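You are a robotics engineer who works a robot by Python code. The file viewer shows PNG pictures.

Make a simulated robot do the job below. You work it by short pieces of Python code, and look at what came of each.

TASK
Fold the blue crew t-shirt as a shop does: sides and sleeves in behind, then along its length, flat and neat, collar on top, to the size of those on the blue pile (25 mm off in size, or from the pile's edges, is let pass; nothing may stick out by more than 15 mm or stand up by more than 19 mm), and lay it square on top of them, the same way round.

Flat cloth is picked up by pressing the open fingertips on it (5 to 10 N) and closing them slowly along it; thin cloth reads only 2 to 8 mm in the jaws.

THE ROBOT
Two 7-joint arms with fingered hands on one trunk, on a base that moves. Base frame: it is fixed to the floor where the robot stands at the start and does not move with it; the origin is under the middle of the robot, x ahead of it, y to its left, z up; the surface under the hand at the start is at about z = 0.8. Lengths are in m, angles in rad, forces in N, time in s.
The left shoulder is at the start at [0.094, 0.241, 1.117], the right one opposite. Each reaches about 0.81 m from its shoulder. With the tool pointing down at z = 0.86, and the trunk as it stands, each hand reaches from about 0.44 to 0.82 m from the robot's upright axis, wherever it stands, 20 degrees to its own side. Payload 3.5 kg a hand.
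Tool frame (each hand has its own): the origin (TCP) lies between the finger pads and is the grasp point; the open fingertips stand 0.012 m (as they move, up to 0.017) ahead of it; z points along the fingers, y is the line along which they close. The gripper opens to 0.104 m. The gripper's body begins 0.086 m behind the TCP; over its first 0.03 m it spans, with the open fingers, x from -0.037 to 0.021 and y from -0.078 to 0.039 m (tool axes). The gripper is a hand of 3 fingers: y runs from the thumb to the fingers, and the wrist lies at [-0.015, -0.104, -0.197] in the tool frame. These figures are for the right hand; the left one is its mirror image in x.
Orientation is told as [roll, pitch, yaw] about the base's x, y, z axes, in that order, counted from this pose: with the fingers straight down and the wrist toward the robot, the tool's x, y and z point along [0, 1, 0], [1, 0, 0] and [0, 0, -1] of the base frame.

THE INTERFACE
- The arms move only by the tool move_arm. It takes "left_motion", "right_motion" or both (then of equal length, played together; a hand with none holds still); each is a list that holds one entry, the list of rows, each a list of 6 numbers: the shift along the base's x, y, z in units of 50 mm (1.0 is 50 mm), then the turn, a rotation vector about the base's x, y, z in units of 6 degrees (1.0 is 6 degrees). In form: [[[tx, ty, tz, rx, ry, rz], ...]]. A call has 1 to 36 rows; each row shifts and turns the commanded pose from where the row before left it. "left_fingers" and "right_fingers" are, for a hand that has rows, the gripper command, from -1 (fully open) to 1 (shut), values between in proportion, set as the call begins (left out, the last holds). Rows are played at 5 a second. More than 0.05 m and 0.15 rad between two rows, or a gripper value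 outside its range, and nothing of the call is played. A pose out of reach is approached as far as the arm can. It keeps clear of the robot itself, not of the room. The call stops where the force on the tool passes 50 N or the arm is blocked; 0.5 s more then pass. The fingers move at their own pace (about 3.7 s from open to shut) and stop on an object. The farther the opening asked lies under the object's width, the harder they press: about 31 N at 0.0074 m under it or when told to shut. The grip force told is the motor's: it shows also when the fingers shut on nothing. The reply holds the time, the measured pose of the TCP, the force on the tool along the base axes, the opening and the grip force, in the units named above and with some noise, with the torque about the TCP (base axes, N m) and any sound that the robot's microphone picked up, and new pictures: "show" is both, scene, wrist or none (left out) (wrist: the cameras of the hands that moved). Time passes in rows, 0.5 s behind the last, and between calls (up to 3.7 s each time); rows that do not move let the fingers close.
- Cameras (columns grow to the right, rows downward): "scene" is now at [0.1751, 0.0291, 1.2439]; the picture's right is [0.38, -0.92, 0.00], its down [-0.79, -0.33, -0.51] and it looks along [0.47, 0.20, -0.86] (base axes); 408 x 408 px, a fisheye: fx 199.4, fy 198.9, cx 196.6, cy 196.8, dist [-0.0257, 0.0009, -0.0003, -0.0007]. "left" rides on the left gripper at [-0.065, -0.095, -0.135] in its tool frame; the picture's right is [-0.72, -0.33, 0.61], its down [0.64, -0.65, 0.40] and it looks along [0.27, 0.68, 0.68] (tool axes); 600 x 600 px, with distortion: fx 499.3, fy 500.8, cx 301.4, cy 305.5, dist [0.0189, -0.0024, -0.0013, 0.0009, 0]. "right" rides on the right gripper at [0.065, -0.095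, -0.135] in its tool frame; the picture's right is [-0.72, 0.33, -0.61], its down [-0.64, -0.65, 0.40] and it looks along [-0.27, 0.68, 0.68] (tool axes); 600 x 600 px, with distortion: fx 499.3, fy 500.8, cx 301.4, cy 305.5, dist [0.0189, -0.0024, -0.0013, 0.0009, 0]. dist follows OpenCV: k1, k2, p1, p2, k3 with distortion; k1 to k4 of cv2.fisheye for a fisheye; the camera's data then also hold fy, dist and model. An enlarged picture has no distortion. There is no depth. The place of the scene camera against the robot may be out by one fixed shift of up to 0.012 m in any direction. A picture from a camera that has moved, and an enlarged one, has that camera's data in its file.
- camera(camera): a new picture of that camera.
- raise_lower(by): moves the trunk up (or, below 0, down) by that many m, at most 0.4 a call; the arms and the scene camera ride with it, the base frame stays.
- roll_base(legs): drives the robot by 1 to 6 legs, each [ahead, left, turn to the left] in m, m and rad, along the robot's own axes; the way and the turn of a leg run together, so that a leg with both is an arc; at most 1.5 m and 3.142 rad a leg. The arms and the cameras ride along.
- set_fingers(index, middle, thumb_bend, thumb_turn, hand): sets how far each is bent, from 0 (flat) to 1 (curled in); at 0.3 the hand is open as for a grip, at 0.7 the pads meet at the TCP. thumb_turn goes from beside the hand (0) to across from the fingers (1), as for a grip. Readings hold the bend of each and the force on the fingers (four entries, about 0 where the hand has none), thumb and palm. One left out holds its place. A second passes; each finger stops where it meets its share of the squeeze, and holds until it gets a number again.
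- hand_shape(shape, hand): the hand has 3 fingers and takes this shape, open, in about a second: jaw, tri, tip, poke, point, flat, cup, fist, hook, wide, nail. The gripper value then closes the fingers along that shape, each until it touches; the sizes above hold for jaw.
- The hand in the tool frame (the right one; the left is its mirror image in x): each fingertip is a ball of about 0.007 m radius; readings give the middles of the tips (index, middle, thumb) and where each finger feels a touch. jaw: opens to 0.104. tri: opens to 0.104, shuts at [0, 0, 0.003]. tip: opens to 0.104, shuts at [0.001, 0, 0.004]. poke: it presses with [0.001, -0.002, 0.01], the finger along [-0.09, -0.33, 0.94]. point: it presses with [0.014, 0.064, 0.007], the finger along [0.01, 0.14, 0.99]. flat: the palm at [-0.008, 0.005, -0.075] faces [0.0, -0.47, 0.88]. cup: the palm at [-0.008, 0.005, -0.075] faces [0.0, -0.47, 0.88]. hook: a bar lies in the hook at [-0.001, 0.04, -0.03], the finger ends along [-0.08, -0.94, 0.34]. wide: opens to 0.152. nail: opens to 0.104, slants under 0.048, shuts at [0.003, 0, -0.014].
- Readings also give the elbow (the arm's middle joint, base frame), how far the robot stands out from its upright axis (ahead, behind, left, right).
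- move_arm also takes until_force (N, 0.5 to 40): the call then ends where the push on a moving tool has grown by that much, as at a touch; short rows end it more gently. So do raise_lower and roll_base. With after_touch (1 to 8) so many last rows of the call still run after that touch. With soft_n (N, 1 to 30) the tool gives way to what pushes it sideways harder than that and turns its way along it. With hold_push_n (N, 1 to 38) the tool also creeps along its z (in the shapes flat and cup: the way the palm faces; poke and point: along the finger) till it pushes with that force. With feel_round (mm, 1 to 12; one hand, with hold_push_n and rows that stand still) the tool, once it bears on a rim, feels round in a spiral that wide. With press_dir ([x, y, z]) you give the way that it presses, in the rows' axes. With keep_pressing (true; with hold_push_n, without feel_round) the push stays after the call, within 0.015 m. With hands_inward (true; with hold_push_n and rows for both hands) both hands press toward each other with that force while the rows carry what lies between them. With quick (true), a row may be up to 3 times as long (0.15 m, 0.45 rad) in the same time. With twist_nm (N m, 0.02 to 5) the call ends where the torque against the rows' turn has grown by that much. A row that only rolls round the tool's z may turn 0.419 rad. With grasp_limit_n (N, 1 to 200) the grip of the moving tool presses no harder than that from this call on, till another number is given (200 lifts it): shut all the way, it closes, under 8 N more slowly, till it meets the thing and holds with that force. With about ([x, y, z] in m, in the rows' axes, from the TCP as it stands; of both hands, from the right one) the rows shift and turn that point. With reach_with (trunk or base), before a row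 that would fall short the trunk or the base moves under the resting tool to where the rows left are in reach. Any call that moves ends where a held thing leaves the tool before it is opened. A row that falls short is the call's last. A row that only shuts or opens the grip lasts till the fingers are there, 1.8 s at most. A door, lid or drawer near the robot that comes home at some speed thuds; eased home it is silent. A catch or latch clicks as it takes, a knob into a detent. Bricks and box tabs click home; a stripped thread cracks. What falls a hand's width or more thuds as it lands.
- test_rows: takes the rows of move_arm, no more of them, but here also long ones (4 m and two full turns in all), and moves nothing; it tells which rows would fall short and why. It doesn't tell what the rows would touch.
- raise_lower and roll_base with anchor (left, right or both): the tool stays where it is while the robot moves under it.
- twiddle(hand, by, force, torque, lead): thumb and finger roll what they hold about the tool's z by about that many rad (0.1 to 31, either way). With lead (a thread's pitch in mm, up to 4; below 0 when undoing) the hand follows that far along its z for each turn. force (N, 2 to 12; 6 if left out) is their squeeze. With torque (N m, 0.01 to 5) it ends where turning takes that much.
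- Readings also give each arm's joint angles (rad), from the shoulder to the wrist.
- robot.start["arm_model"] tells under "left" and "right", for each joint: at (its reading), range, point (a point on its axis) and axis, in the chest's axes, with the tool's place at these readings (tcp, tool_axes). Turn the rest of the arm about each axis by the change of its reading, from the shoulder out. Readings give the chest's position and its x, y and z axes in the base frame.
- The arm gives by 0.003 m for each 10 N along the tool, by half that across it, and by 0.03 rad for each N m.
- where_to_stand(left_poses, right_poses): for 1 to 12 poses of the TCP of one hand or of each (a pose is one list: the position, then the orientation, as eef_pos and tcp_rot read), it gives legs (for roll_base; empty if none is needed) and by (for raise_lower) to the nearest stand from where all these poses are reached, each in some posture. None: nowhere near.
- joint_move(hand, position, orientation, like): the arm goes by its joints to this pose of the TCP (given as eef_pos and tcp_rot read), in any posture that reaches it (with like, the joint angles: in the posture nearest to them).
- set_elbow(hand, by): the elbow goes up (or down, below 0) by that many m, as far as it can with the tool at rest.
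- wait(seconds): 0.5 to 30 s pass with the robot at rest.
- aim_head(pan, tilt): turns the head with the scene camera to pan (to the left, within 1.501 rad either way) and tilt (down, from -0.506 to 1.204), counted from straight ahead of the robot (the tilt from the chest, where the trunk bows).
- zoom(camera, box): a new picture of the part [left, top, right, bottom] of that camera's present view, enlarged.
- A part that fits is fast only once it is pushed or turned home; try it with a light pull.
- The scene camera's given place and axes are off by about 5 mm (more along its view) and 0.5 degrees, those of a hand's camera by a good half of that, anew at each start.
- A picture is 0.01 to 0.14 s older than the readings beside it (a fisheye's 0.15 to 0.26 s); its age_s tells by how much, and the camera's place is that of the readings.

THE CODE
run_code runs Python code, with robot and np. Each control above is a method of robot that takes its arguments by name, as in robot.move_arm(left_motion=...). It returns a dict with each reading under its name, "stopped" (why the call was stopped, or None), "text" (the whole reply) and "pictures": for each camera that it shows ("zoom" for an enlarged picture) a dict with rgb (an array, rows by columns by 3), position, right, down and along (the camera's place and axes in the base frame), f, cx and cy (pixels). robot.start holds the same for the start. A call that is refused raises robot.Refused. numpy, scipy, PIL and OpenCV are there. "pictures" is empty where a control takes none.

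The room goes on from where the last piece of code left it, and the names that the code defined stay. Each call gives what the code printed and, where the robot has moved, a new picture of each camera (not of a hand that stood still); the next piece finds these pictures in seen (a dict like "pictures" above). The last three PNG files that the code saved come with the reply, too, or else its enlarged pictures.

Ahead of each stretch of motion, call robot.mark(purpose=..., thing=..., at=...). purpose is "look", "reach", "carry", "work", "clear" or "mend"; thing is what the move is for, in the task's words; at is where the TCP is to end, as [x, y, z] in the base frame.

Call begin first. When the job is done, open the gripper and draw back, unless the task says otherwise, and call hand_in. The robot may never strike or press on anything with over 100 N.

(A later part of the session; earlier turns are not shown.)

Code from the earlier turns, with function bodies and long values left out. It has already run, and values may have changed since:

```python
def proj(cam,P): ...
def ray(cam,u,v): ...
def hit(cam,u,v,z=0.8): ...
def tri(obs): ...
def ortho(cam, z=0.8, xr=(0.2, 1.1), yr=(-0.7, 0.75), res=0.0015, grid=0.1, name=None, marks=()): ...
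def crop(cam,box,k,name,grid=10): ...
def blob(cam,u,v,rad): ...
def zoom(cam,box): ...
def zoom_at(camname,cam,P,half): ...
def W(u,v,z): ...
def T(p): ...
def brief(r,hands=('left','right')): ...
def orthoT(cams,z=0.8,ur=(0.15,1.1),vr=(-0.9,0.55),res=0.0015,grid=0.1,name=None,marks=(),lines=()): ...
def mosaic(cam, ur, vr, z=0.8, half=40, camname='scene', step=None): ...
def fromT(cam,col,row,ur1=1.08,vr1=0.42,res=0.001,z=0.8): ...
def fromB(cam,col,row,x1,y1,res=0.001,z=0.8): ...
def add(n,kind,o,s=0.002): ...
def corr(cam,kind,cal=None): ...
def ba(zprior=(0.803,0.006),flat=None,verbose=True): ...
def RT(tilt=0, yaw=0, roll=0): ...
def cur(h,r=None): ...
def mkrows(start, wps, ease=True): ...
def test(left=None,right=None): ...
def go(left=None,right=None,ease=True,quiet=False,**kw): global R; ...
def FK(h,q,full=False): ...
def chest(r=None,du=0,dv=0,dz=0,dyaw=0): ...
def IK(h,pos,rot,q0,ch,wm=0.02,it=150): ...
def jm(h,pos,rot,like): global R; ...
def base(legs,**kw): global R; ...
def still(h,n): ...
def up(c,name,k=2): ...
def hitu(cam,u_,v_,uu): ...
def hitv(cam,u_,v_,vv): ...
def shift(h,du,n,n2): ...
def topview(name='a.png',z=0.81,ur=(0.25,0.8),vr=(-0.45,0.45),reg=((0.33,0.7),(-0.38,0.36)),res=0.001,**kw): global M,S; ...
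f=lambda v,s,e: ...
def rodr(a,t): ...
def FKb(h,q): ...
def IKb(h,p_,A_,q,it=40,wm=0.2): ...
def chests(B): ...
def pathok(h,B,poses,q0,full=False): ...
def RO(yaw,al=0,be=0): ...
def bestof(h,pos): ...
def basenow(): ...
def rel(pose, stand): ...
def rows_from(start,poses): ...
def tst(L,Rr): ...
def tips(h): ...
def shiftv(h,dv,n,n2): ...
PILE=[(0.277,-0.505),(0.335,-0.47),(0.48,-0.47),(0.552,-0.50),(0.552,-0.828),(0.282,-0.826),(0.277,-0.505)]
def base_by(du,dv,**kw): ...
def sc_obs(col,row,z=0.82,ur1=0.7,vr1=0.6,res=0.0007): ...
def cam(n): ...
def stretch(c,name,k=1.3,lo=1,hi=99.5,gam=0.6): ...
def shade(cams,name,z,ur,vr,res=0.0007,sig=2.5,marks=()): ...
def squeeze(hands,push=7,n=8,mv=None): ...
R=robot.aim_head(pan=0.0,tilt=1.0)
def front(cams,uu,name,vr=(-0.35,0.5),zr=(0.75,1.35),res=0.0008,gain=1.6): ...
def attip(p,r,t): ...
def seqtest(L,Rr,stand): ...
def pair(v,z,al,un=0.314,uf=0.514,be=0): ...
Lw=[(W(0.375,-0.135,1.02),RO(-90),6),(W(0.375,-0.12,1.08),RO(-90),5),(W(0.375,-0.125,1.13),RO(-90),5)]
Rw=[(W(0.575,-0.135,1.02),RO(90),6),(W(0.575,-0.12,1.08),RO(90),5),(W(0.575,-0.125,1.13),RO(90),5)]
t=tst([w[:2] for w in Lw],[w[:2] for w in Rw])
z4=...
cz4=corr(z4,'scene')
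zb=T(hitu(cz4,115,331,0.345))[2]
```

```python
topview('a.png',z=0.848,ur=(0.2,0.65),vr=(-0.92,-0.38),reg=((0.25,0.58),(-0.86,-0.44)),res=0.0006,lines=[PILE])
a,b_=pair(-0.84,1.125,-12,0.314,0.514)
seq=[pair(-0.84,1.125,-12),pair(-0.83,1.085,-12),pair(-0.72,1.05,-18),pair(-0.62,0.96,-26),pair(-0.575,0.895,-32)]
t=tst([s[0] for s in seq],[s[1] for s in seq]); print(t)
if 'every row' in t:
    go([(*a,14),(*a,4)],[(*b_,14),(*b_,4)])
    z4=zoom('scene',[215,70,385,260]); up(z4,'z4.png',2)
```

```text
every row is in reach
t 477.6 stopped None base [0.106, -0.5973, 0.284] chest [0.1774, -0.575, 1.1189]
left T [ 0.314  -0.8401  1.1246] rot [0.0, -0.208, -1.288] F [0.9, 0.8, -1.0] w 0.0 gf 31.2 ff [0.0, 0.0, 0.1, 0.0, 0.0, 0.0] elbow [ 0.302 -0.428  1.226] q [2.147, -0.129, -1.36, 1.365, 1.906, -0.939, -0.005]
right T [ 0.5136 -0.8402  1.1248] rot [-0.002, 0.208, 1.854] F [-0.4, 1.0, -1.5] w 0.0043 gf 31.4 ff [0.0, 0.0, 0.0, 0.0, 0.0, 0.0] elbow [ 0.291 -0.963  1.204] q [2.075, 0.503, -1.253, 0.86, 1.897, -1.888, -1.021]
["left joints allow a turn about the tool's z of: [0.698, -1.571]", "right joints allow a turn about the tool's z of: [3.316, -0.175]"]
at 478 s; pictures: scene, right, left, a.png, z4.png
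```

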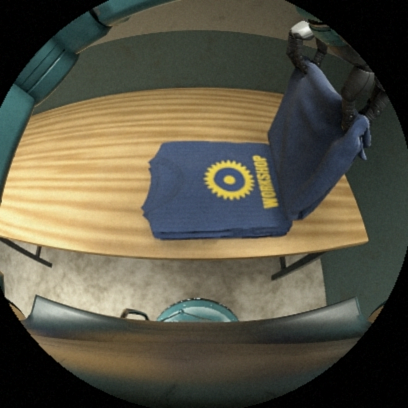

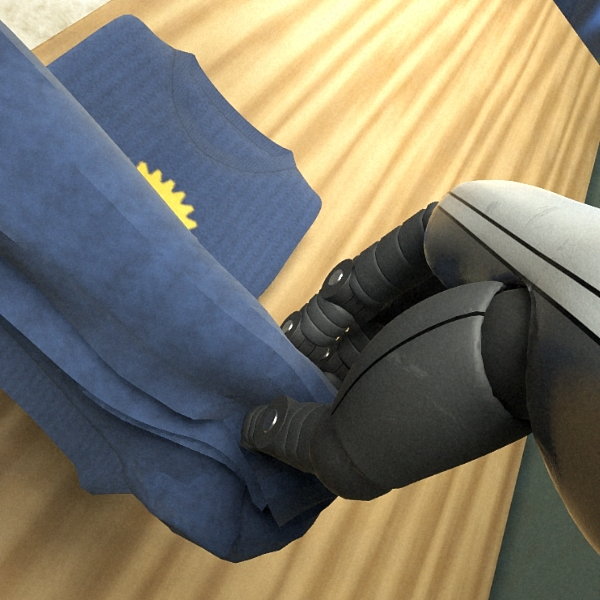

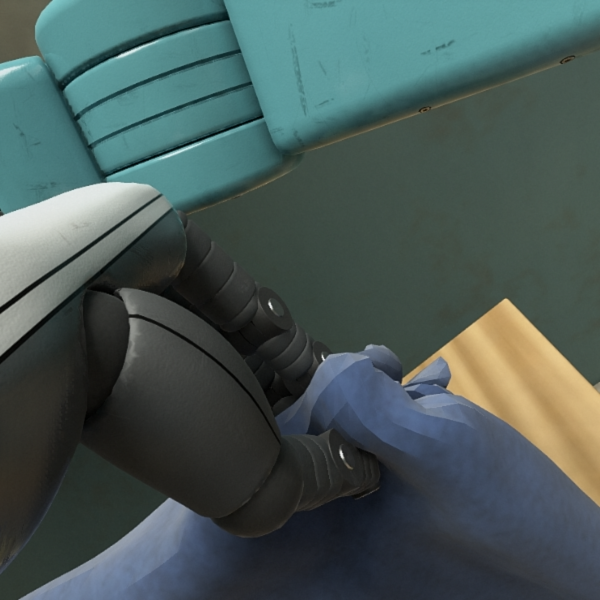

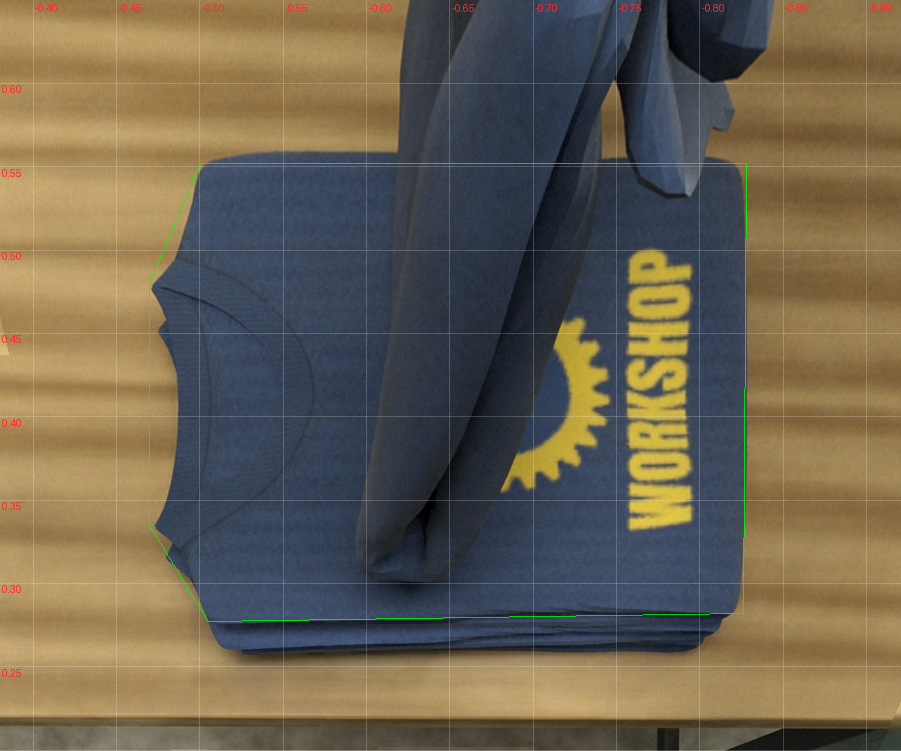

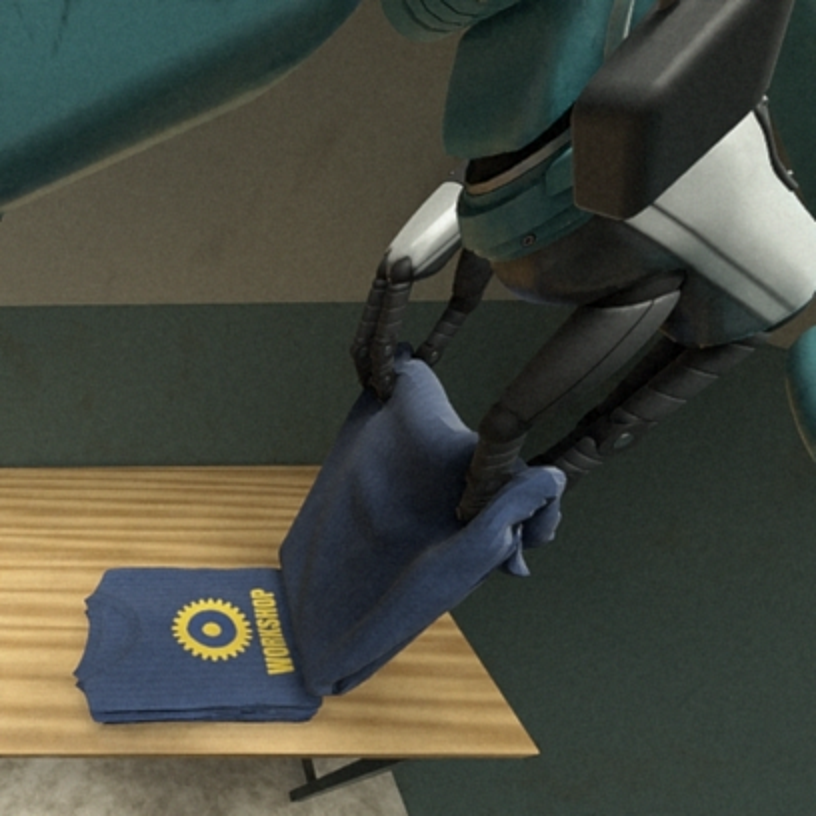

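```python
z5=zoom('scene',[255,130,325,235]); cz5=corr(z5,'scene'); up(z5,'z5.png',2)
cz4=corr(z4,'scene')
for nm,px in [('near bottom',(325,694)),('near left',(306,686)),('near right',(345,690)),('far left',(280,556)),('mid left',(293,630))]:
    print(nm,[tuple(T(hit(cz4,px[0]/2,px[1]/2,z)).round(3)[:2]) for z in (0.875,0.885,0.895,0.905)])
```

```text
near bottom [(np.float64(0.287), np.float64(-0.813)), (np.float64(0.282), np.float64(-0.807)), (np.float64(0.277), np.float64(-0.802)), (np.float64(0.272), np.float64(-0.796))]
near left [(np.float64(0.298), np.float64(-0.792)), (np.float64(0.293), np.float64(-0.787)), (np.float64(0.288), np.float64(-0.781)), (np.float64(0.283), np.float64(-0.776))]
near right [(np.float64(0.292), np.float64(-0.841)), (np.float64(0.287), np.float64(-0.834)), (np.float64(0.282), np.float64(-0.828)), (np.float64(0.278), np.float64(-0.821))]
far left [(np.float64(0.553), np.float64(-0.812)), (np.float64(0.541), np.float64(-0.806)), (np.float64(0.529), np.float64(-0.801)), (np.float64(0.517), np.float64(-0.795))]
mid left [(np.float64(0.39), np.float64(-0.797)), (np.float64(0.382), np.float64(-0.791)), (np.float64(0.375), np.float64(-0.786)), (np.float64(0.367), np.float64(-0.78))]
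at 478 s; pictures: z5.png
```

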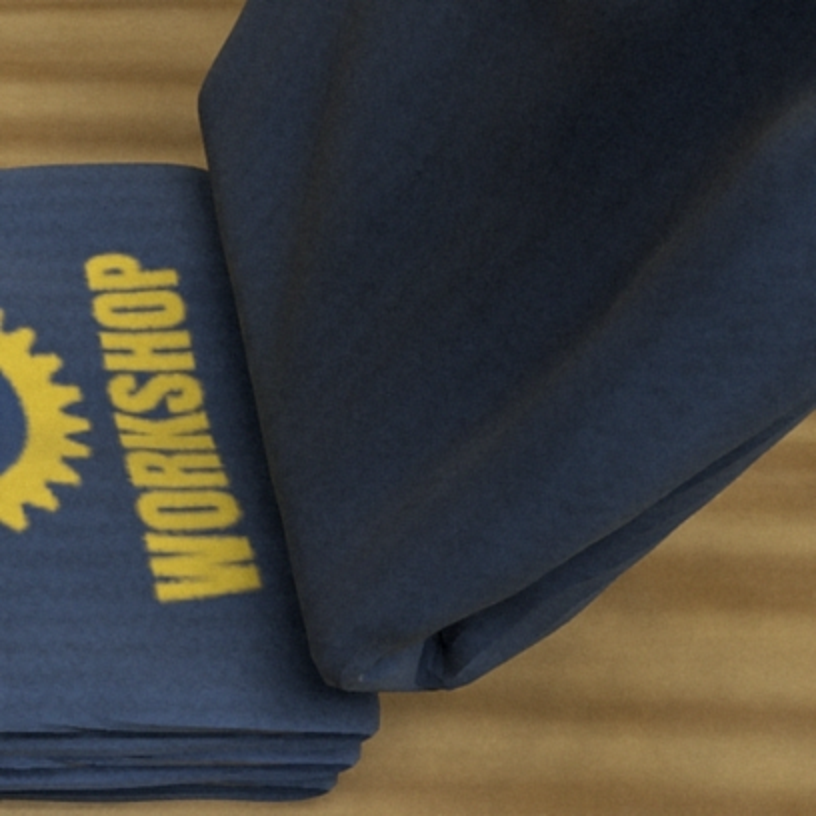

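```python
def pr2(v,z,al,n,dl=-0.009,dr=0.007,un=0.314,uf=0.514): return (W(un,v+dl,z),RO(-90,al),n),(W(uf,v+dr,z),RO(90,al),n)
seq=[pr2(-0.850,1.118,-12,4),pr2(-0.846,1.083,-12,5),pr2(-0.80,1.075,-14,5),pr2(-0.745,1.06,-17,5),pr2(-0.70,1.035,-20,4)]
t=tst([s[0][:2] for s in seq],[s[1][:2] for s in seq]); print(t)
if 'every row' in t:
    go([s[0] for s in seq],[s[1] for s in seq])
    z4=zoom('scene',[190,90,330,250]); up(z4,'z4.png',2)
    topview('a.png',z=0.865,ur=(0.2,0.65),vr=(-0.92,-0.38),reg=((0.25,0.58),(-0.86,-0.44)),res=0.0006,lines=[PILE])
```

```text
every row is in reach
t 482.8 stopped None base [0.106, -0.5973, 0.284] chest [0.1768, -0.5751, 1.1203]
left T [ 0.3144 -0.7089  1.034 ] rot [0.0, -0.345, -1.286] F [1.0, -0.1, -0.5] w 0.0 gf 30.9 ff [0.0, 0.1, 0.0, 0.1, 0.0, 0.0] elbow [ 0.306 -0.265  1.187] q [2.028, 0.417, -1.6, 2.014, 1.778, -0.548, 0.037]
right T [ 0.5137 -0.693   1.0352] rot [-0.003, 0.349, 1.85] F [-0.2, 0.2, -1.2] w 0.0041 gf 30.9 ff [0.0, 0.0, 0.1, 0.0, 0.0, 0.0] elbow [ 0.321 -0.893  1.171] q [1.941, 0.26, -1.342, 1.035, 1.775, -1.663, -0.733]
["left joints allow a turn about the tool's z of: [2.967, 0.0]", "right joints allow a turn about the tool's z of: [2.967, -0.349]"]
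at 483 s; pictures: scene, right, left, z4.png, a.png
```

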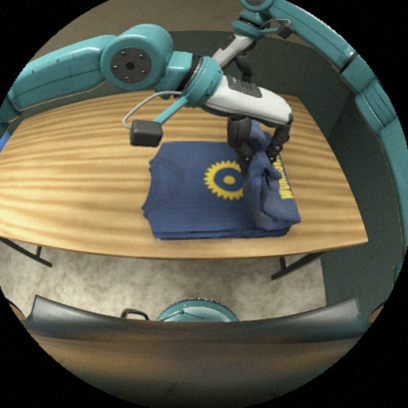

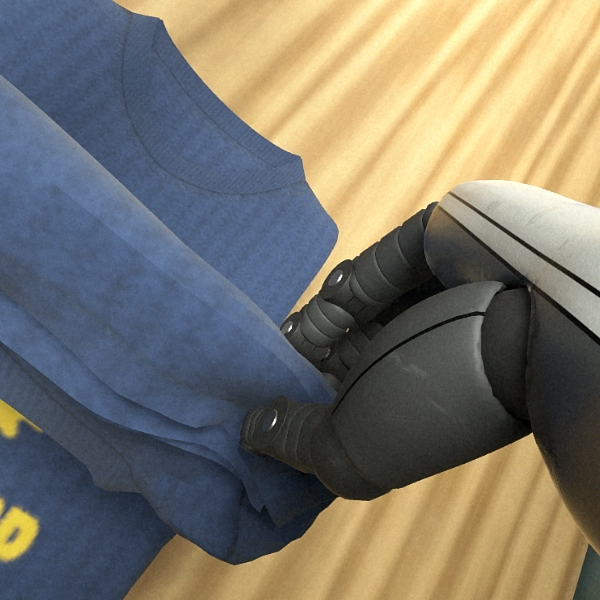

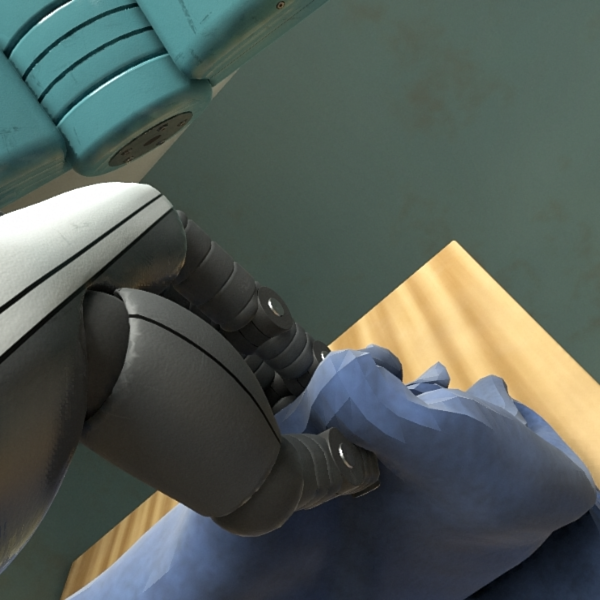

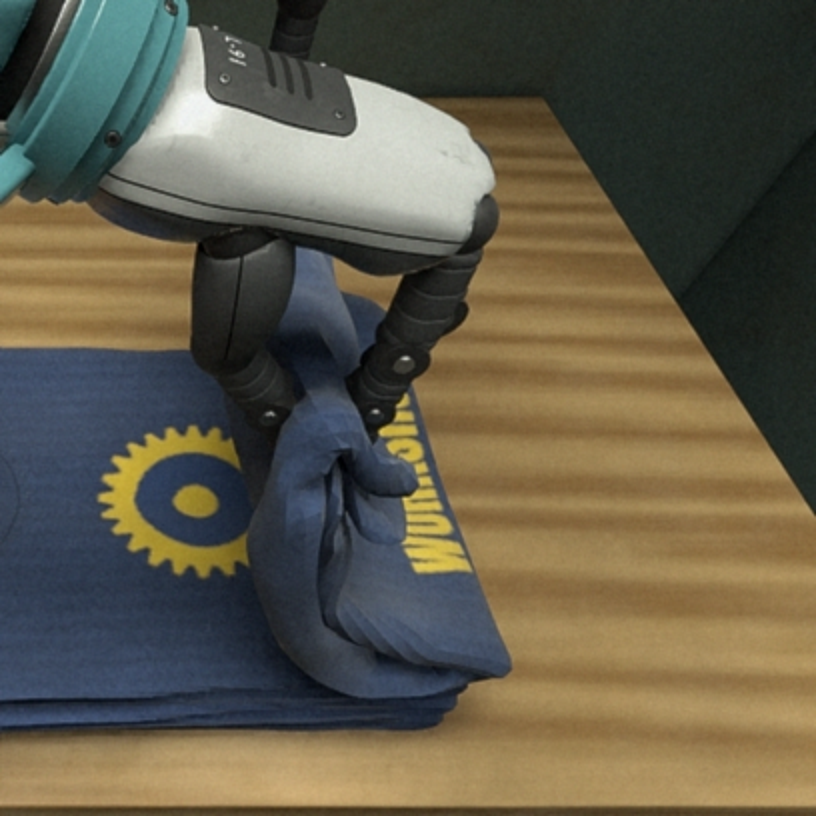

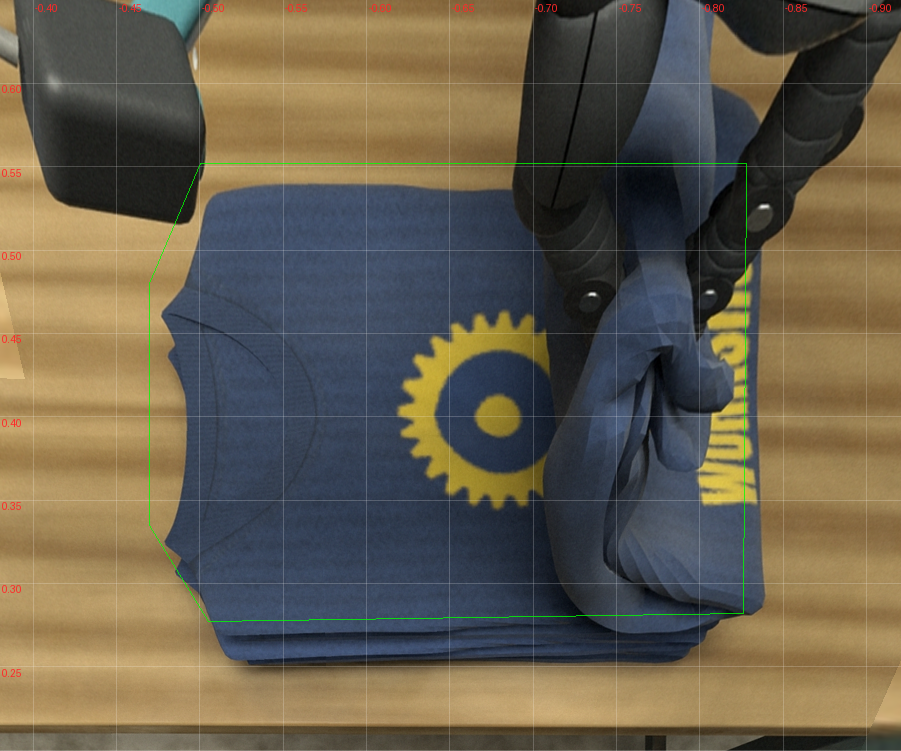

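```python
seq=[pr2(-0.655,1.0,-23,4),pr2(-0.62,0.955,-27,4),pr2(-0.602,0.908,-30,4)]
t=tst([s[0][:2] for s in seq],[s[1][:2] for s in seq]); print(t)
if 'every row' in t:
    go([s[0] for s in seq],[s[1] for s in seq])
    z4=zoom('scene',[150,100,320,260]); up(z4,'z4.png',2)
    topview('a.png',z=0.865,ur=(0.2,0.65),vr=(-0.92,-0.38),reg=((0.25,0.58),(-0.86,-0.44)),res=0.0006,lines=[PILE])
```

```text
every row is in reach
t 486.3 stopped None base [0.106, -0.5973, 0.284] chest [0.1768, -0.5751, 1.1201]
left T [ 0.3141 -0.6108  0.9074] rot [0.002, -0.52, -1.288] F [0.6, -0.2, 0.7] w 0.0 gf 31.3 ff [0.1, 0.0, 0.1, 0.0, 0.0, 0.0] elbow [ 0.245 -0.157  1.059] q [1.525, 0.833, -1.613, 2.178, 1.848, -0.375, -0.602]
right T [ 0.5131 -0.5943  0.9083] rot [0.0, 0.52, 1.854] F [0.3, 0.8, 0.4] w 0.0028 gf 31.3 ff [0.1, 0.0, 0.1, 0.1, 0.0, 0.0] elbow [ 0.325 -0.778  1.12 ] q [1.787, -0.117, -1.513, 0.737, 1.616, -1.52, -0.714]
["left joints allow a turn about the tool's z of: [3.142, 0.0]", "right joints allow a turn about the tool's z of: [2.094, -0.175]"]
at 486 s; pictures: scene, right, left, z4.png, a.png
```

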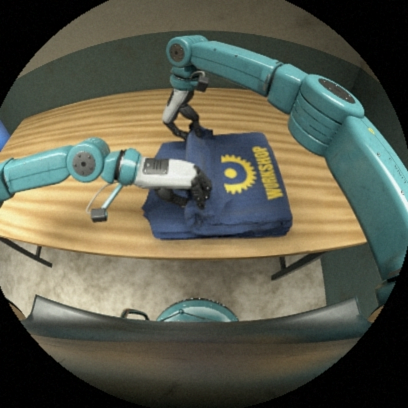

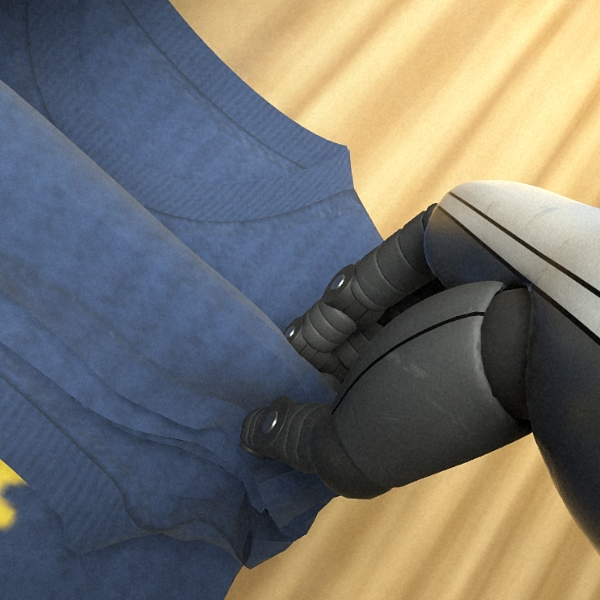

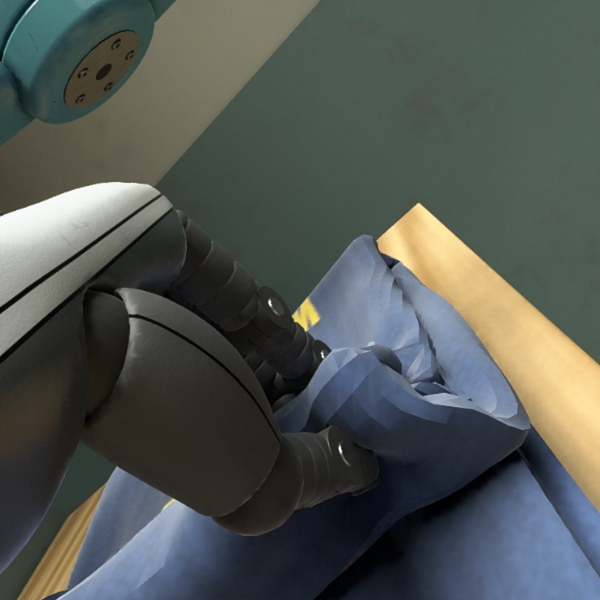

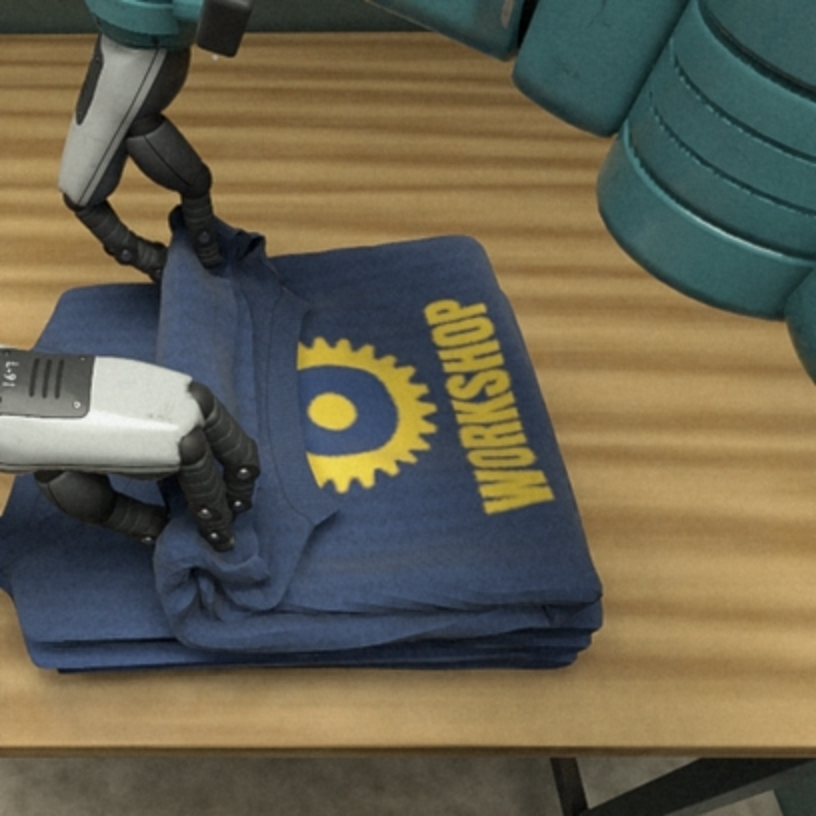

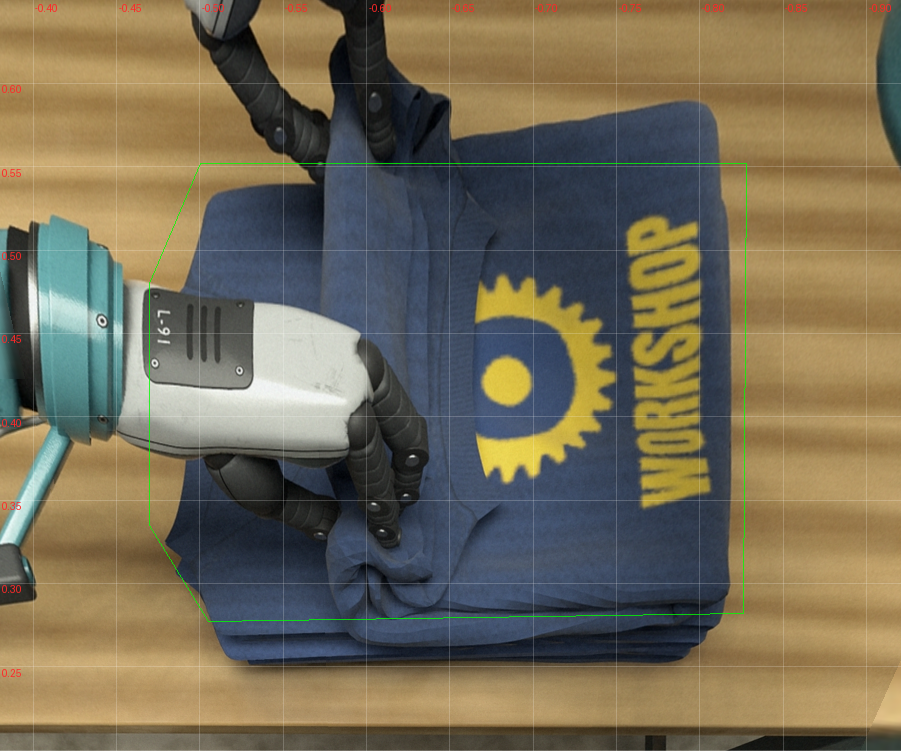

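```python
robot.mark(purpose='clear',thing='folded blue crew t-shirt',at=[float(x) for x in W(0.32,-0.68,0.95)])
seq=[pr2(-0.602,0.900,-30,2,un=0.315,uf=0.515)]
go([s[0] for s in seq],[s[1] for s in seq],quiet=True)
go(still('left',8),still('right',8),left_fingers=-0.1,right_fingers=-0.1,quiet=True)
seq=[pr2(-0.592,0.935,-24,3,un=0.315,uf=0.515),pr2(-0.62,0.96,-12,4,dl=-0.004,dr=0.003,un=0.317,uf=0.512),pr2(-0.66,0.96,0,4,dl=0,dr=0,un=0.32,uf=0.51)]
t=tst([s[0][:2] for s in seq],[s[1][:2] for s in seq]); print(t)
if 'every row' in t:
    go([s[0] for s in seq],[s[1] for s in seq])
    z4=zoom('scene',[140,100,310,260]); up(z4,'z4.png',2)
    topview('a.png',z=0.87,ur=(0.2,0.65),vr=(-0.92,-0.38),reg=((0.25,0.58),(-0.86,-0.44)),res=0.0006,lines=[PILE])
```

```text
every row is in reach
t 492.3 stopped None base [0.1059, -0.5973, 0.284] chest [0.1766, -0.5752, 1.1207]
left T [ 0.3191 -0.6602  0.9592] rot [-0.003, -0.002, -1.285] F [-0.8, 0.5, -0.6] w 0.0578 gf 0.0 ff [0.0, 0.0, 0.1, 0.0, 0.1, 0.0] elbow [ 0.31  -0.278  1.186] q [2.033, 0.372, -1.703, 1.984, 1.766, -0.792, 0.019]
right T [ 0.5101 -0.6599  0.9605] rot [0.0, -0.003, 1.853] F [0.6, -0.3, -0.2] w 0.0574 gf 0.0 ff [0.0, 0.0, 0.1, 0.1, 0.0, 0.0] elbow [ 0.314 -0.938  1.094] q [1.667, 0.412, -1.227, 1.244, 1.824, -1.347, -0.771]
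["left joints allow a turn about the tool's z of: [2.967, -2.967]", "right joints allow a turn about the tool's z of: [3.491, -0.698]"]
at 492 s; pictures: scene, right, left, z4.png, a.png
```

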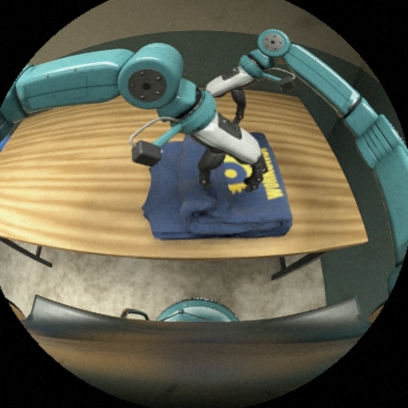

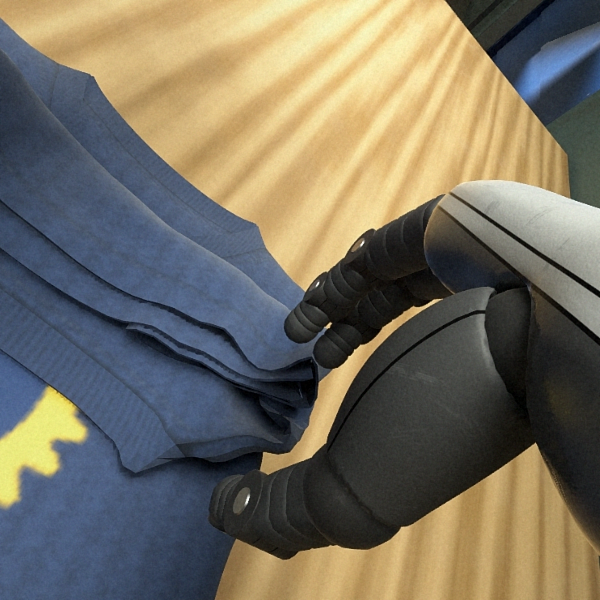

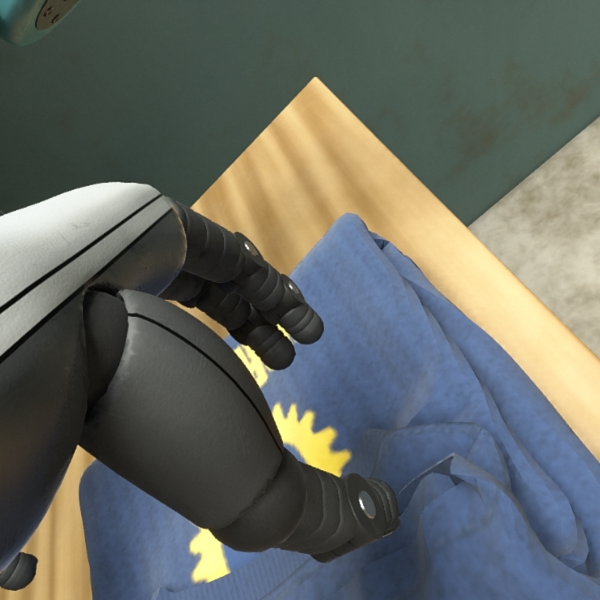

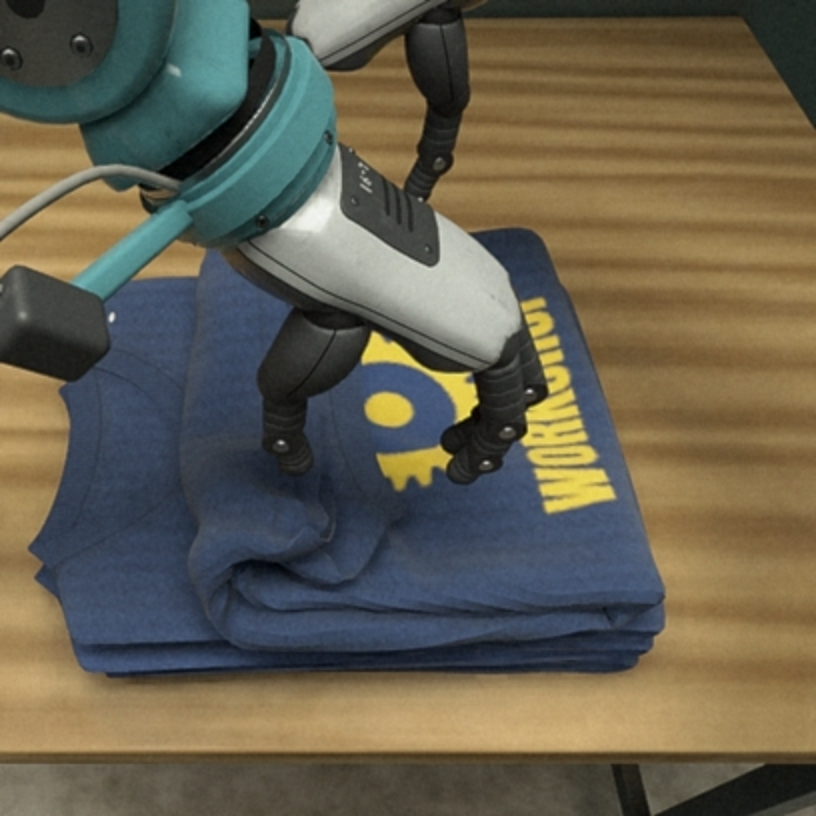

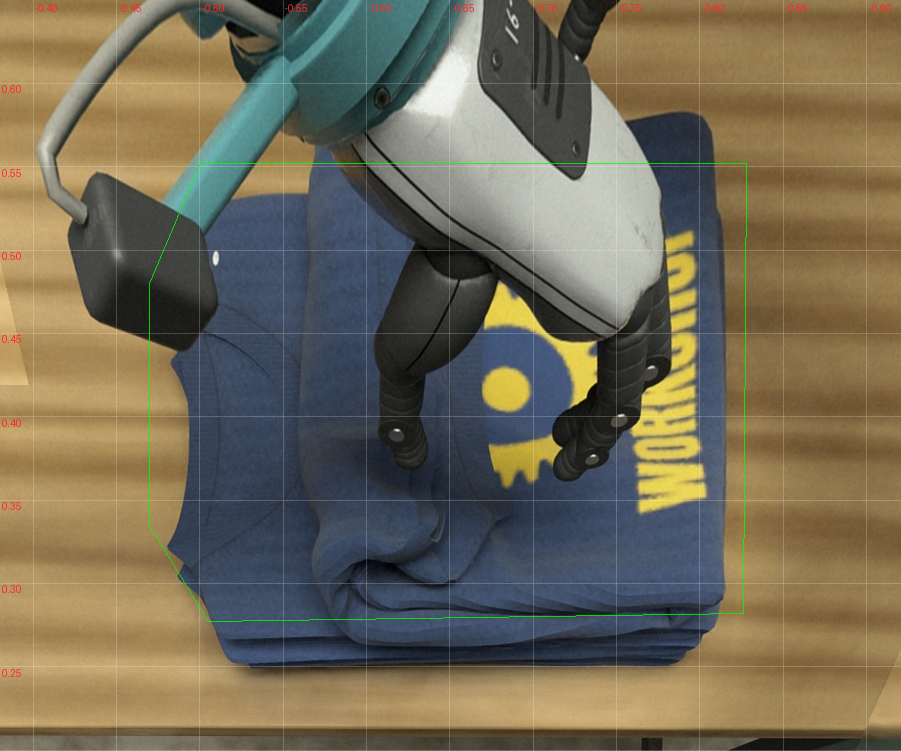

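```python
robot.mark(purpose='work',thing='collar of the folded blue crew t-shirt',at=[float(x) for x in W(0.32,-0.53,0.885)])
def pr3(v,z,al,n,un=0.321,uf=0.509): return (W(un,v,z),RO(-90,al),n),(W(uf,v,z),RO(90,al),n)
seq=[pr3(-0.70,0.935,5,5),pr3(-0.707,0.905,6,3),pr3(-0.707,0.882,6,3)]
chk=seq+[pr3(-0.66,0.872,6,1),pr3(-0.63,0.885,-8,1),pr3(-0.52,0.883,-8,1),pr3(-0.51,0.95,0,1)]
t=tst([s[0][:2] for s in chk],[s[1][:2] for s in chk]); print(t)
if 'every row' in t:
    go([s[0] for s in seq],[s[1] for s in seq],left_fingers=0.8,right_fingers=0.8,quiet=True)
    go(still('left',10),still('right',10),hold_push_n=5)
    print(tips('left'),tips('right'))
    z4=zoom('scene',[160,110,300,250]); up(z4,'z4.png',2)
```

```text
every row is in reach
t 497.4 stopped None base [0.106, -0.5973, 0.284] chest [0.1766, -0.5752, 1.1199]
left T [ 0.3207 -0.7072  0.8798] rot [-0.002, 0.105, -1.285] F [0.0, -0.1, 4.4] w 0.0127 gf 1.4 ff [0.0, 0.0, 0.0, 0.0, 0.1, 0.0] elbow [ 0.328 -0.354  1.159] q [1.946, 0.115, -1.834, 1.798, 1.628, -0.757, 0.105]
right T [ 0.5085 -0.707   0.8803] rot [-0.002, -0.101, 1.854] F [0.9, -1.8, 4.6] w 0.0102 gf 0.1 ff [0.1, 0.0, 0.1, 0.1, 0.1, 0.0] elbow [ 0.287 -0.98   1.042] q [1.461, 0.56, -1.189, 1.293, 1.855, -1.236, -0.976]
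["left joints allow a turn about the tool's z of: [1.571, -2.094]", "right joints allow a turn about the tool's z of: [3.84, -0.873]"]
[array([ 0.31439989, -0.71857074,  0.87469729]), array([ 0.33120018, -0.71865517,  0.87475285]), array([ 0.32066963, -0.69390314,  0.87828895])] [array([ 0.50231994, -0.69529302,  0.87755699]), array([ 0.52021972, -0.69467361,  0.87816064]), array([ 0.50788681, -0.71920052,  0.87635222])]
at 497 s; pictures: scene, right, left, z4.png
```

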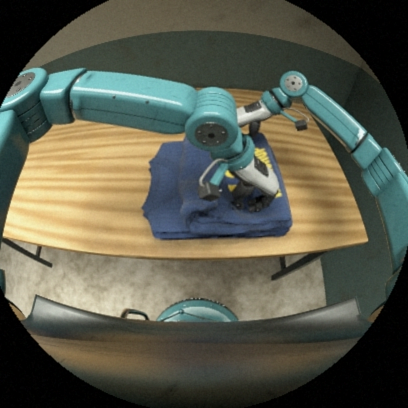

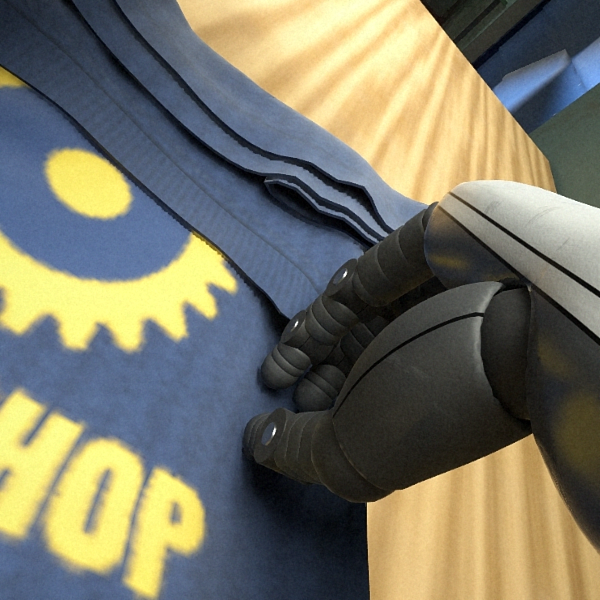

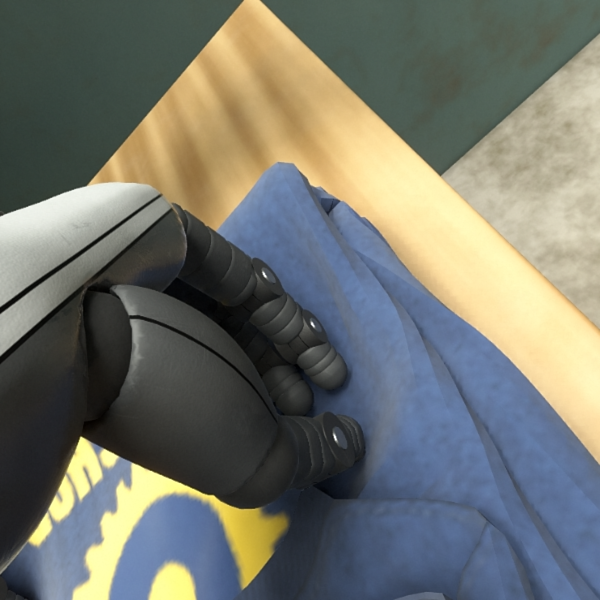

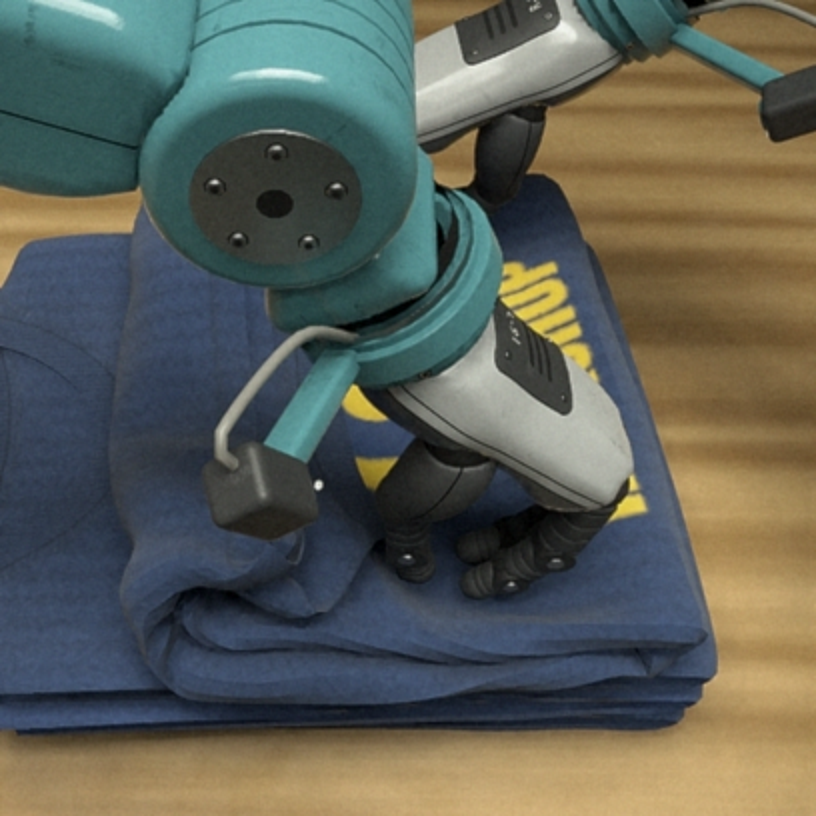

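```python
go(shiftv('left',0.045,17,1),shiftv('right',0.046,17,1),ease=False,hold_push_n=5,left_fingers=-1,right_fingers=-1)
print(tips('left'),tips('right'))
z4=zoom('scene',[140,110,300,250]); up(z4,'z4.png',2)
```

```text
t 501.6 stopped None base [0.106, -0.5973, 0.284] chest [0.1766, -0.5755, 1.1199]
left T [ 0.3214 -0.6648  0.8829] rot [0.003, 0.091, -1.288] F [-0.4, -2.5, 4.8] w 0.0994 gf 0.0 ff [0.0, 0.1, 0.1, 0.0, 0.1, 0.0] elbow [ 0.323 -0.308  1.159] q [1.951, 0.267, -1.84, 1.927, 1.607, -0.752, 0.077]
right T [ 0.5077 -0.6615  0.8811] rot [-0.002, -0.101, 1.855] F [1.5, -2.0, 2.5] w 0.0934 gf 0.0 ff [0.1, 0.0, 0.0, 0.0, 0.0, 0.0] elbow [ 0.3   -0.952  1.04 ] q [1.471, 0.461, -1.203, 1.276, 1.805, -1.201, -0.901]
["left joints allow a turn about the tool's z of: [2.269, -2.793]", "right joints allow a turn about the tool's z of: [3.665, -0.873]"]
[array([ 0.31592697, -0.72384263,  0.87599214]), array([ 0.33233378, -0.72386503,  0.87373249]), array([ 0.3215294 , -0.60510119,  0.88634258])] [array([ 0.50227607, -0.60263305,  0.88373479]), array([ 0.51837513, -0.60160699,  0.88447468]), array([ 0.50833902, -0.71785864,  0.87418046])]
at 502 s; pictures: scene, right, left, z4.png
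```

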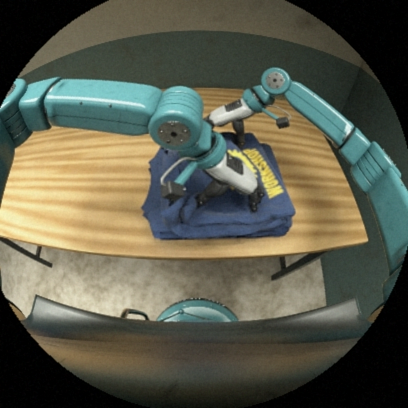

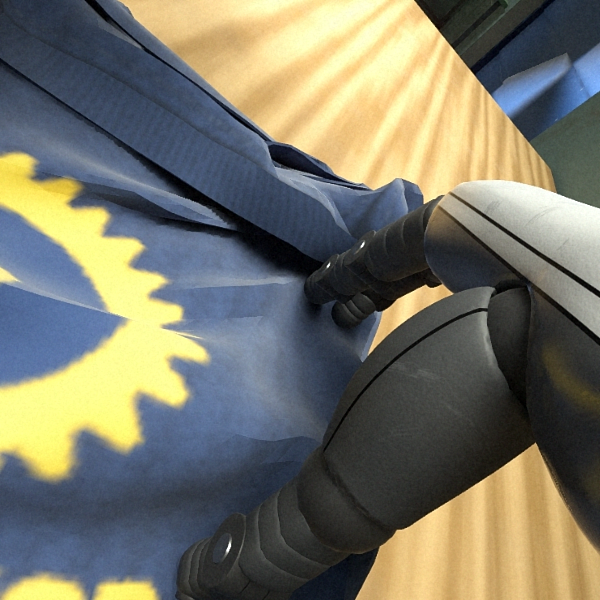

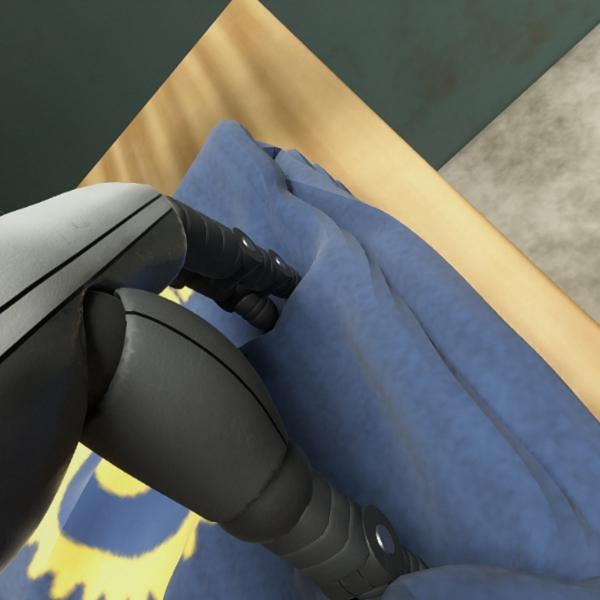

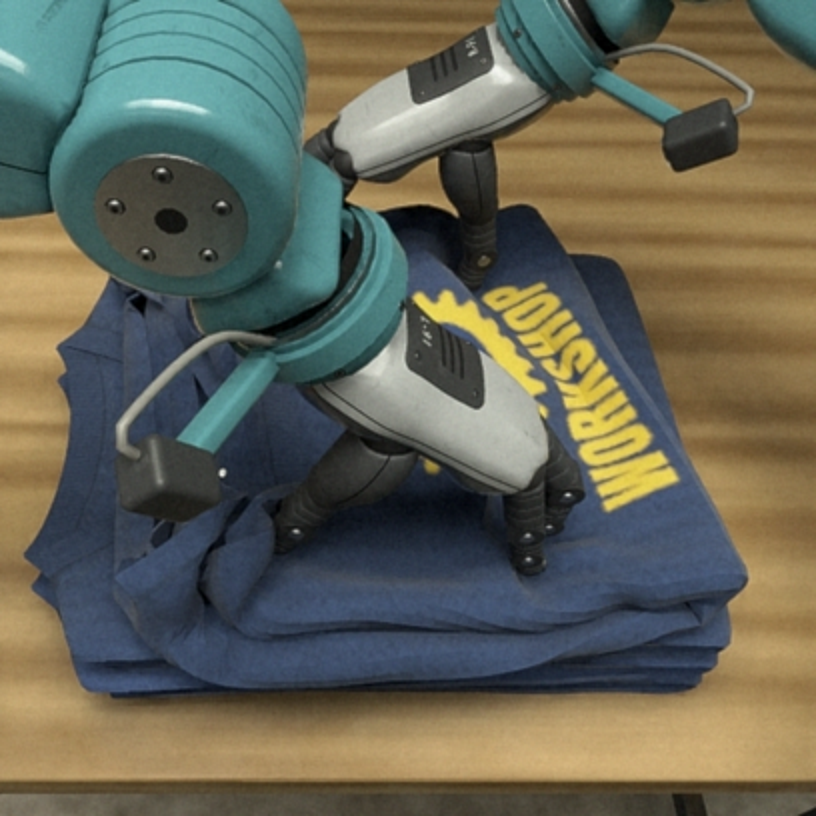

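```python
topview('a.png',z=0.88,ur=(0.2,0.65),vr=(-0.92,-0.38),reg=((0.25,0.58),(-0.86,-0.44)),res=0.0006,lines=[PILE])
L=cam('left'); Rr=cam('right'); cl=corr(L,'left'); cr=corr(Rr,'right')
orthoT([cl],z=0.88,ur=(0.2,0.65),vr=(-0.92,-0.38),res=0.0006,grid=0.05,name='l.png',lines=[PILE])
orthoT([cr],z=0.88,ur=(0.2,0.65),vr=(-0.92,-0.38),res=0.0006,grid=0.05,name='r.png',lines=[PILE])
```

```text
at 506 s; pictures: a.png, l.png, r.png
```

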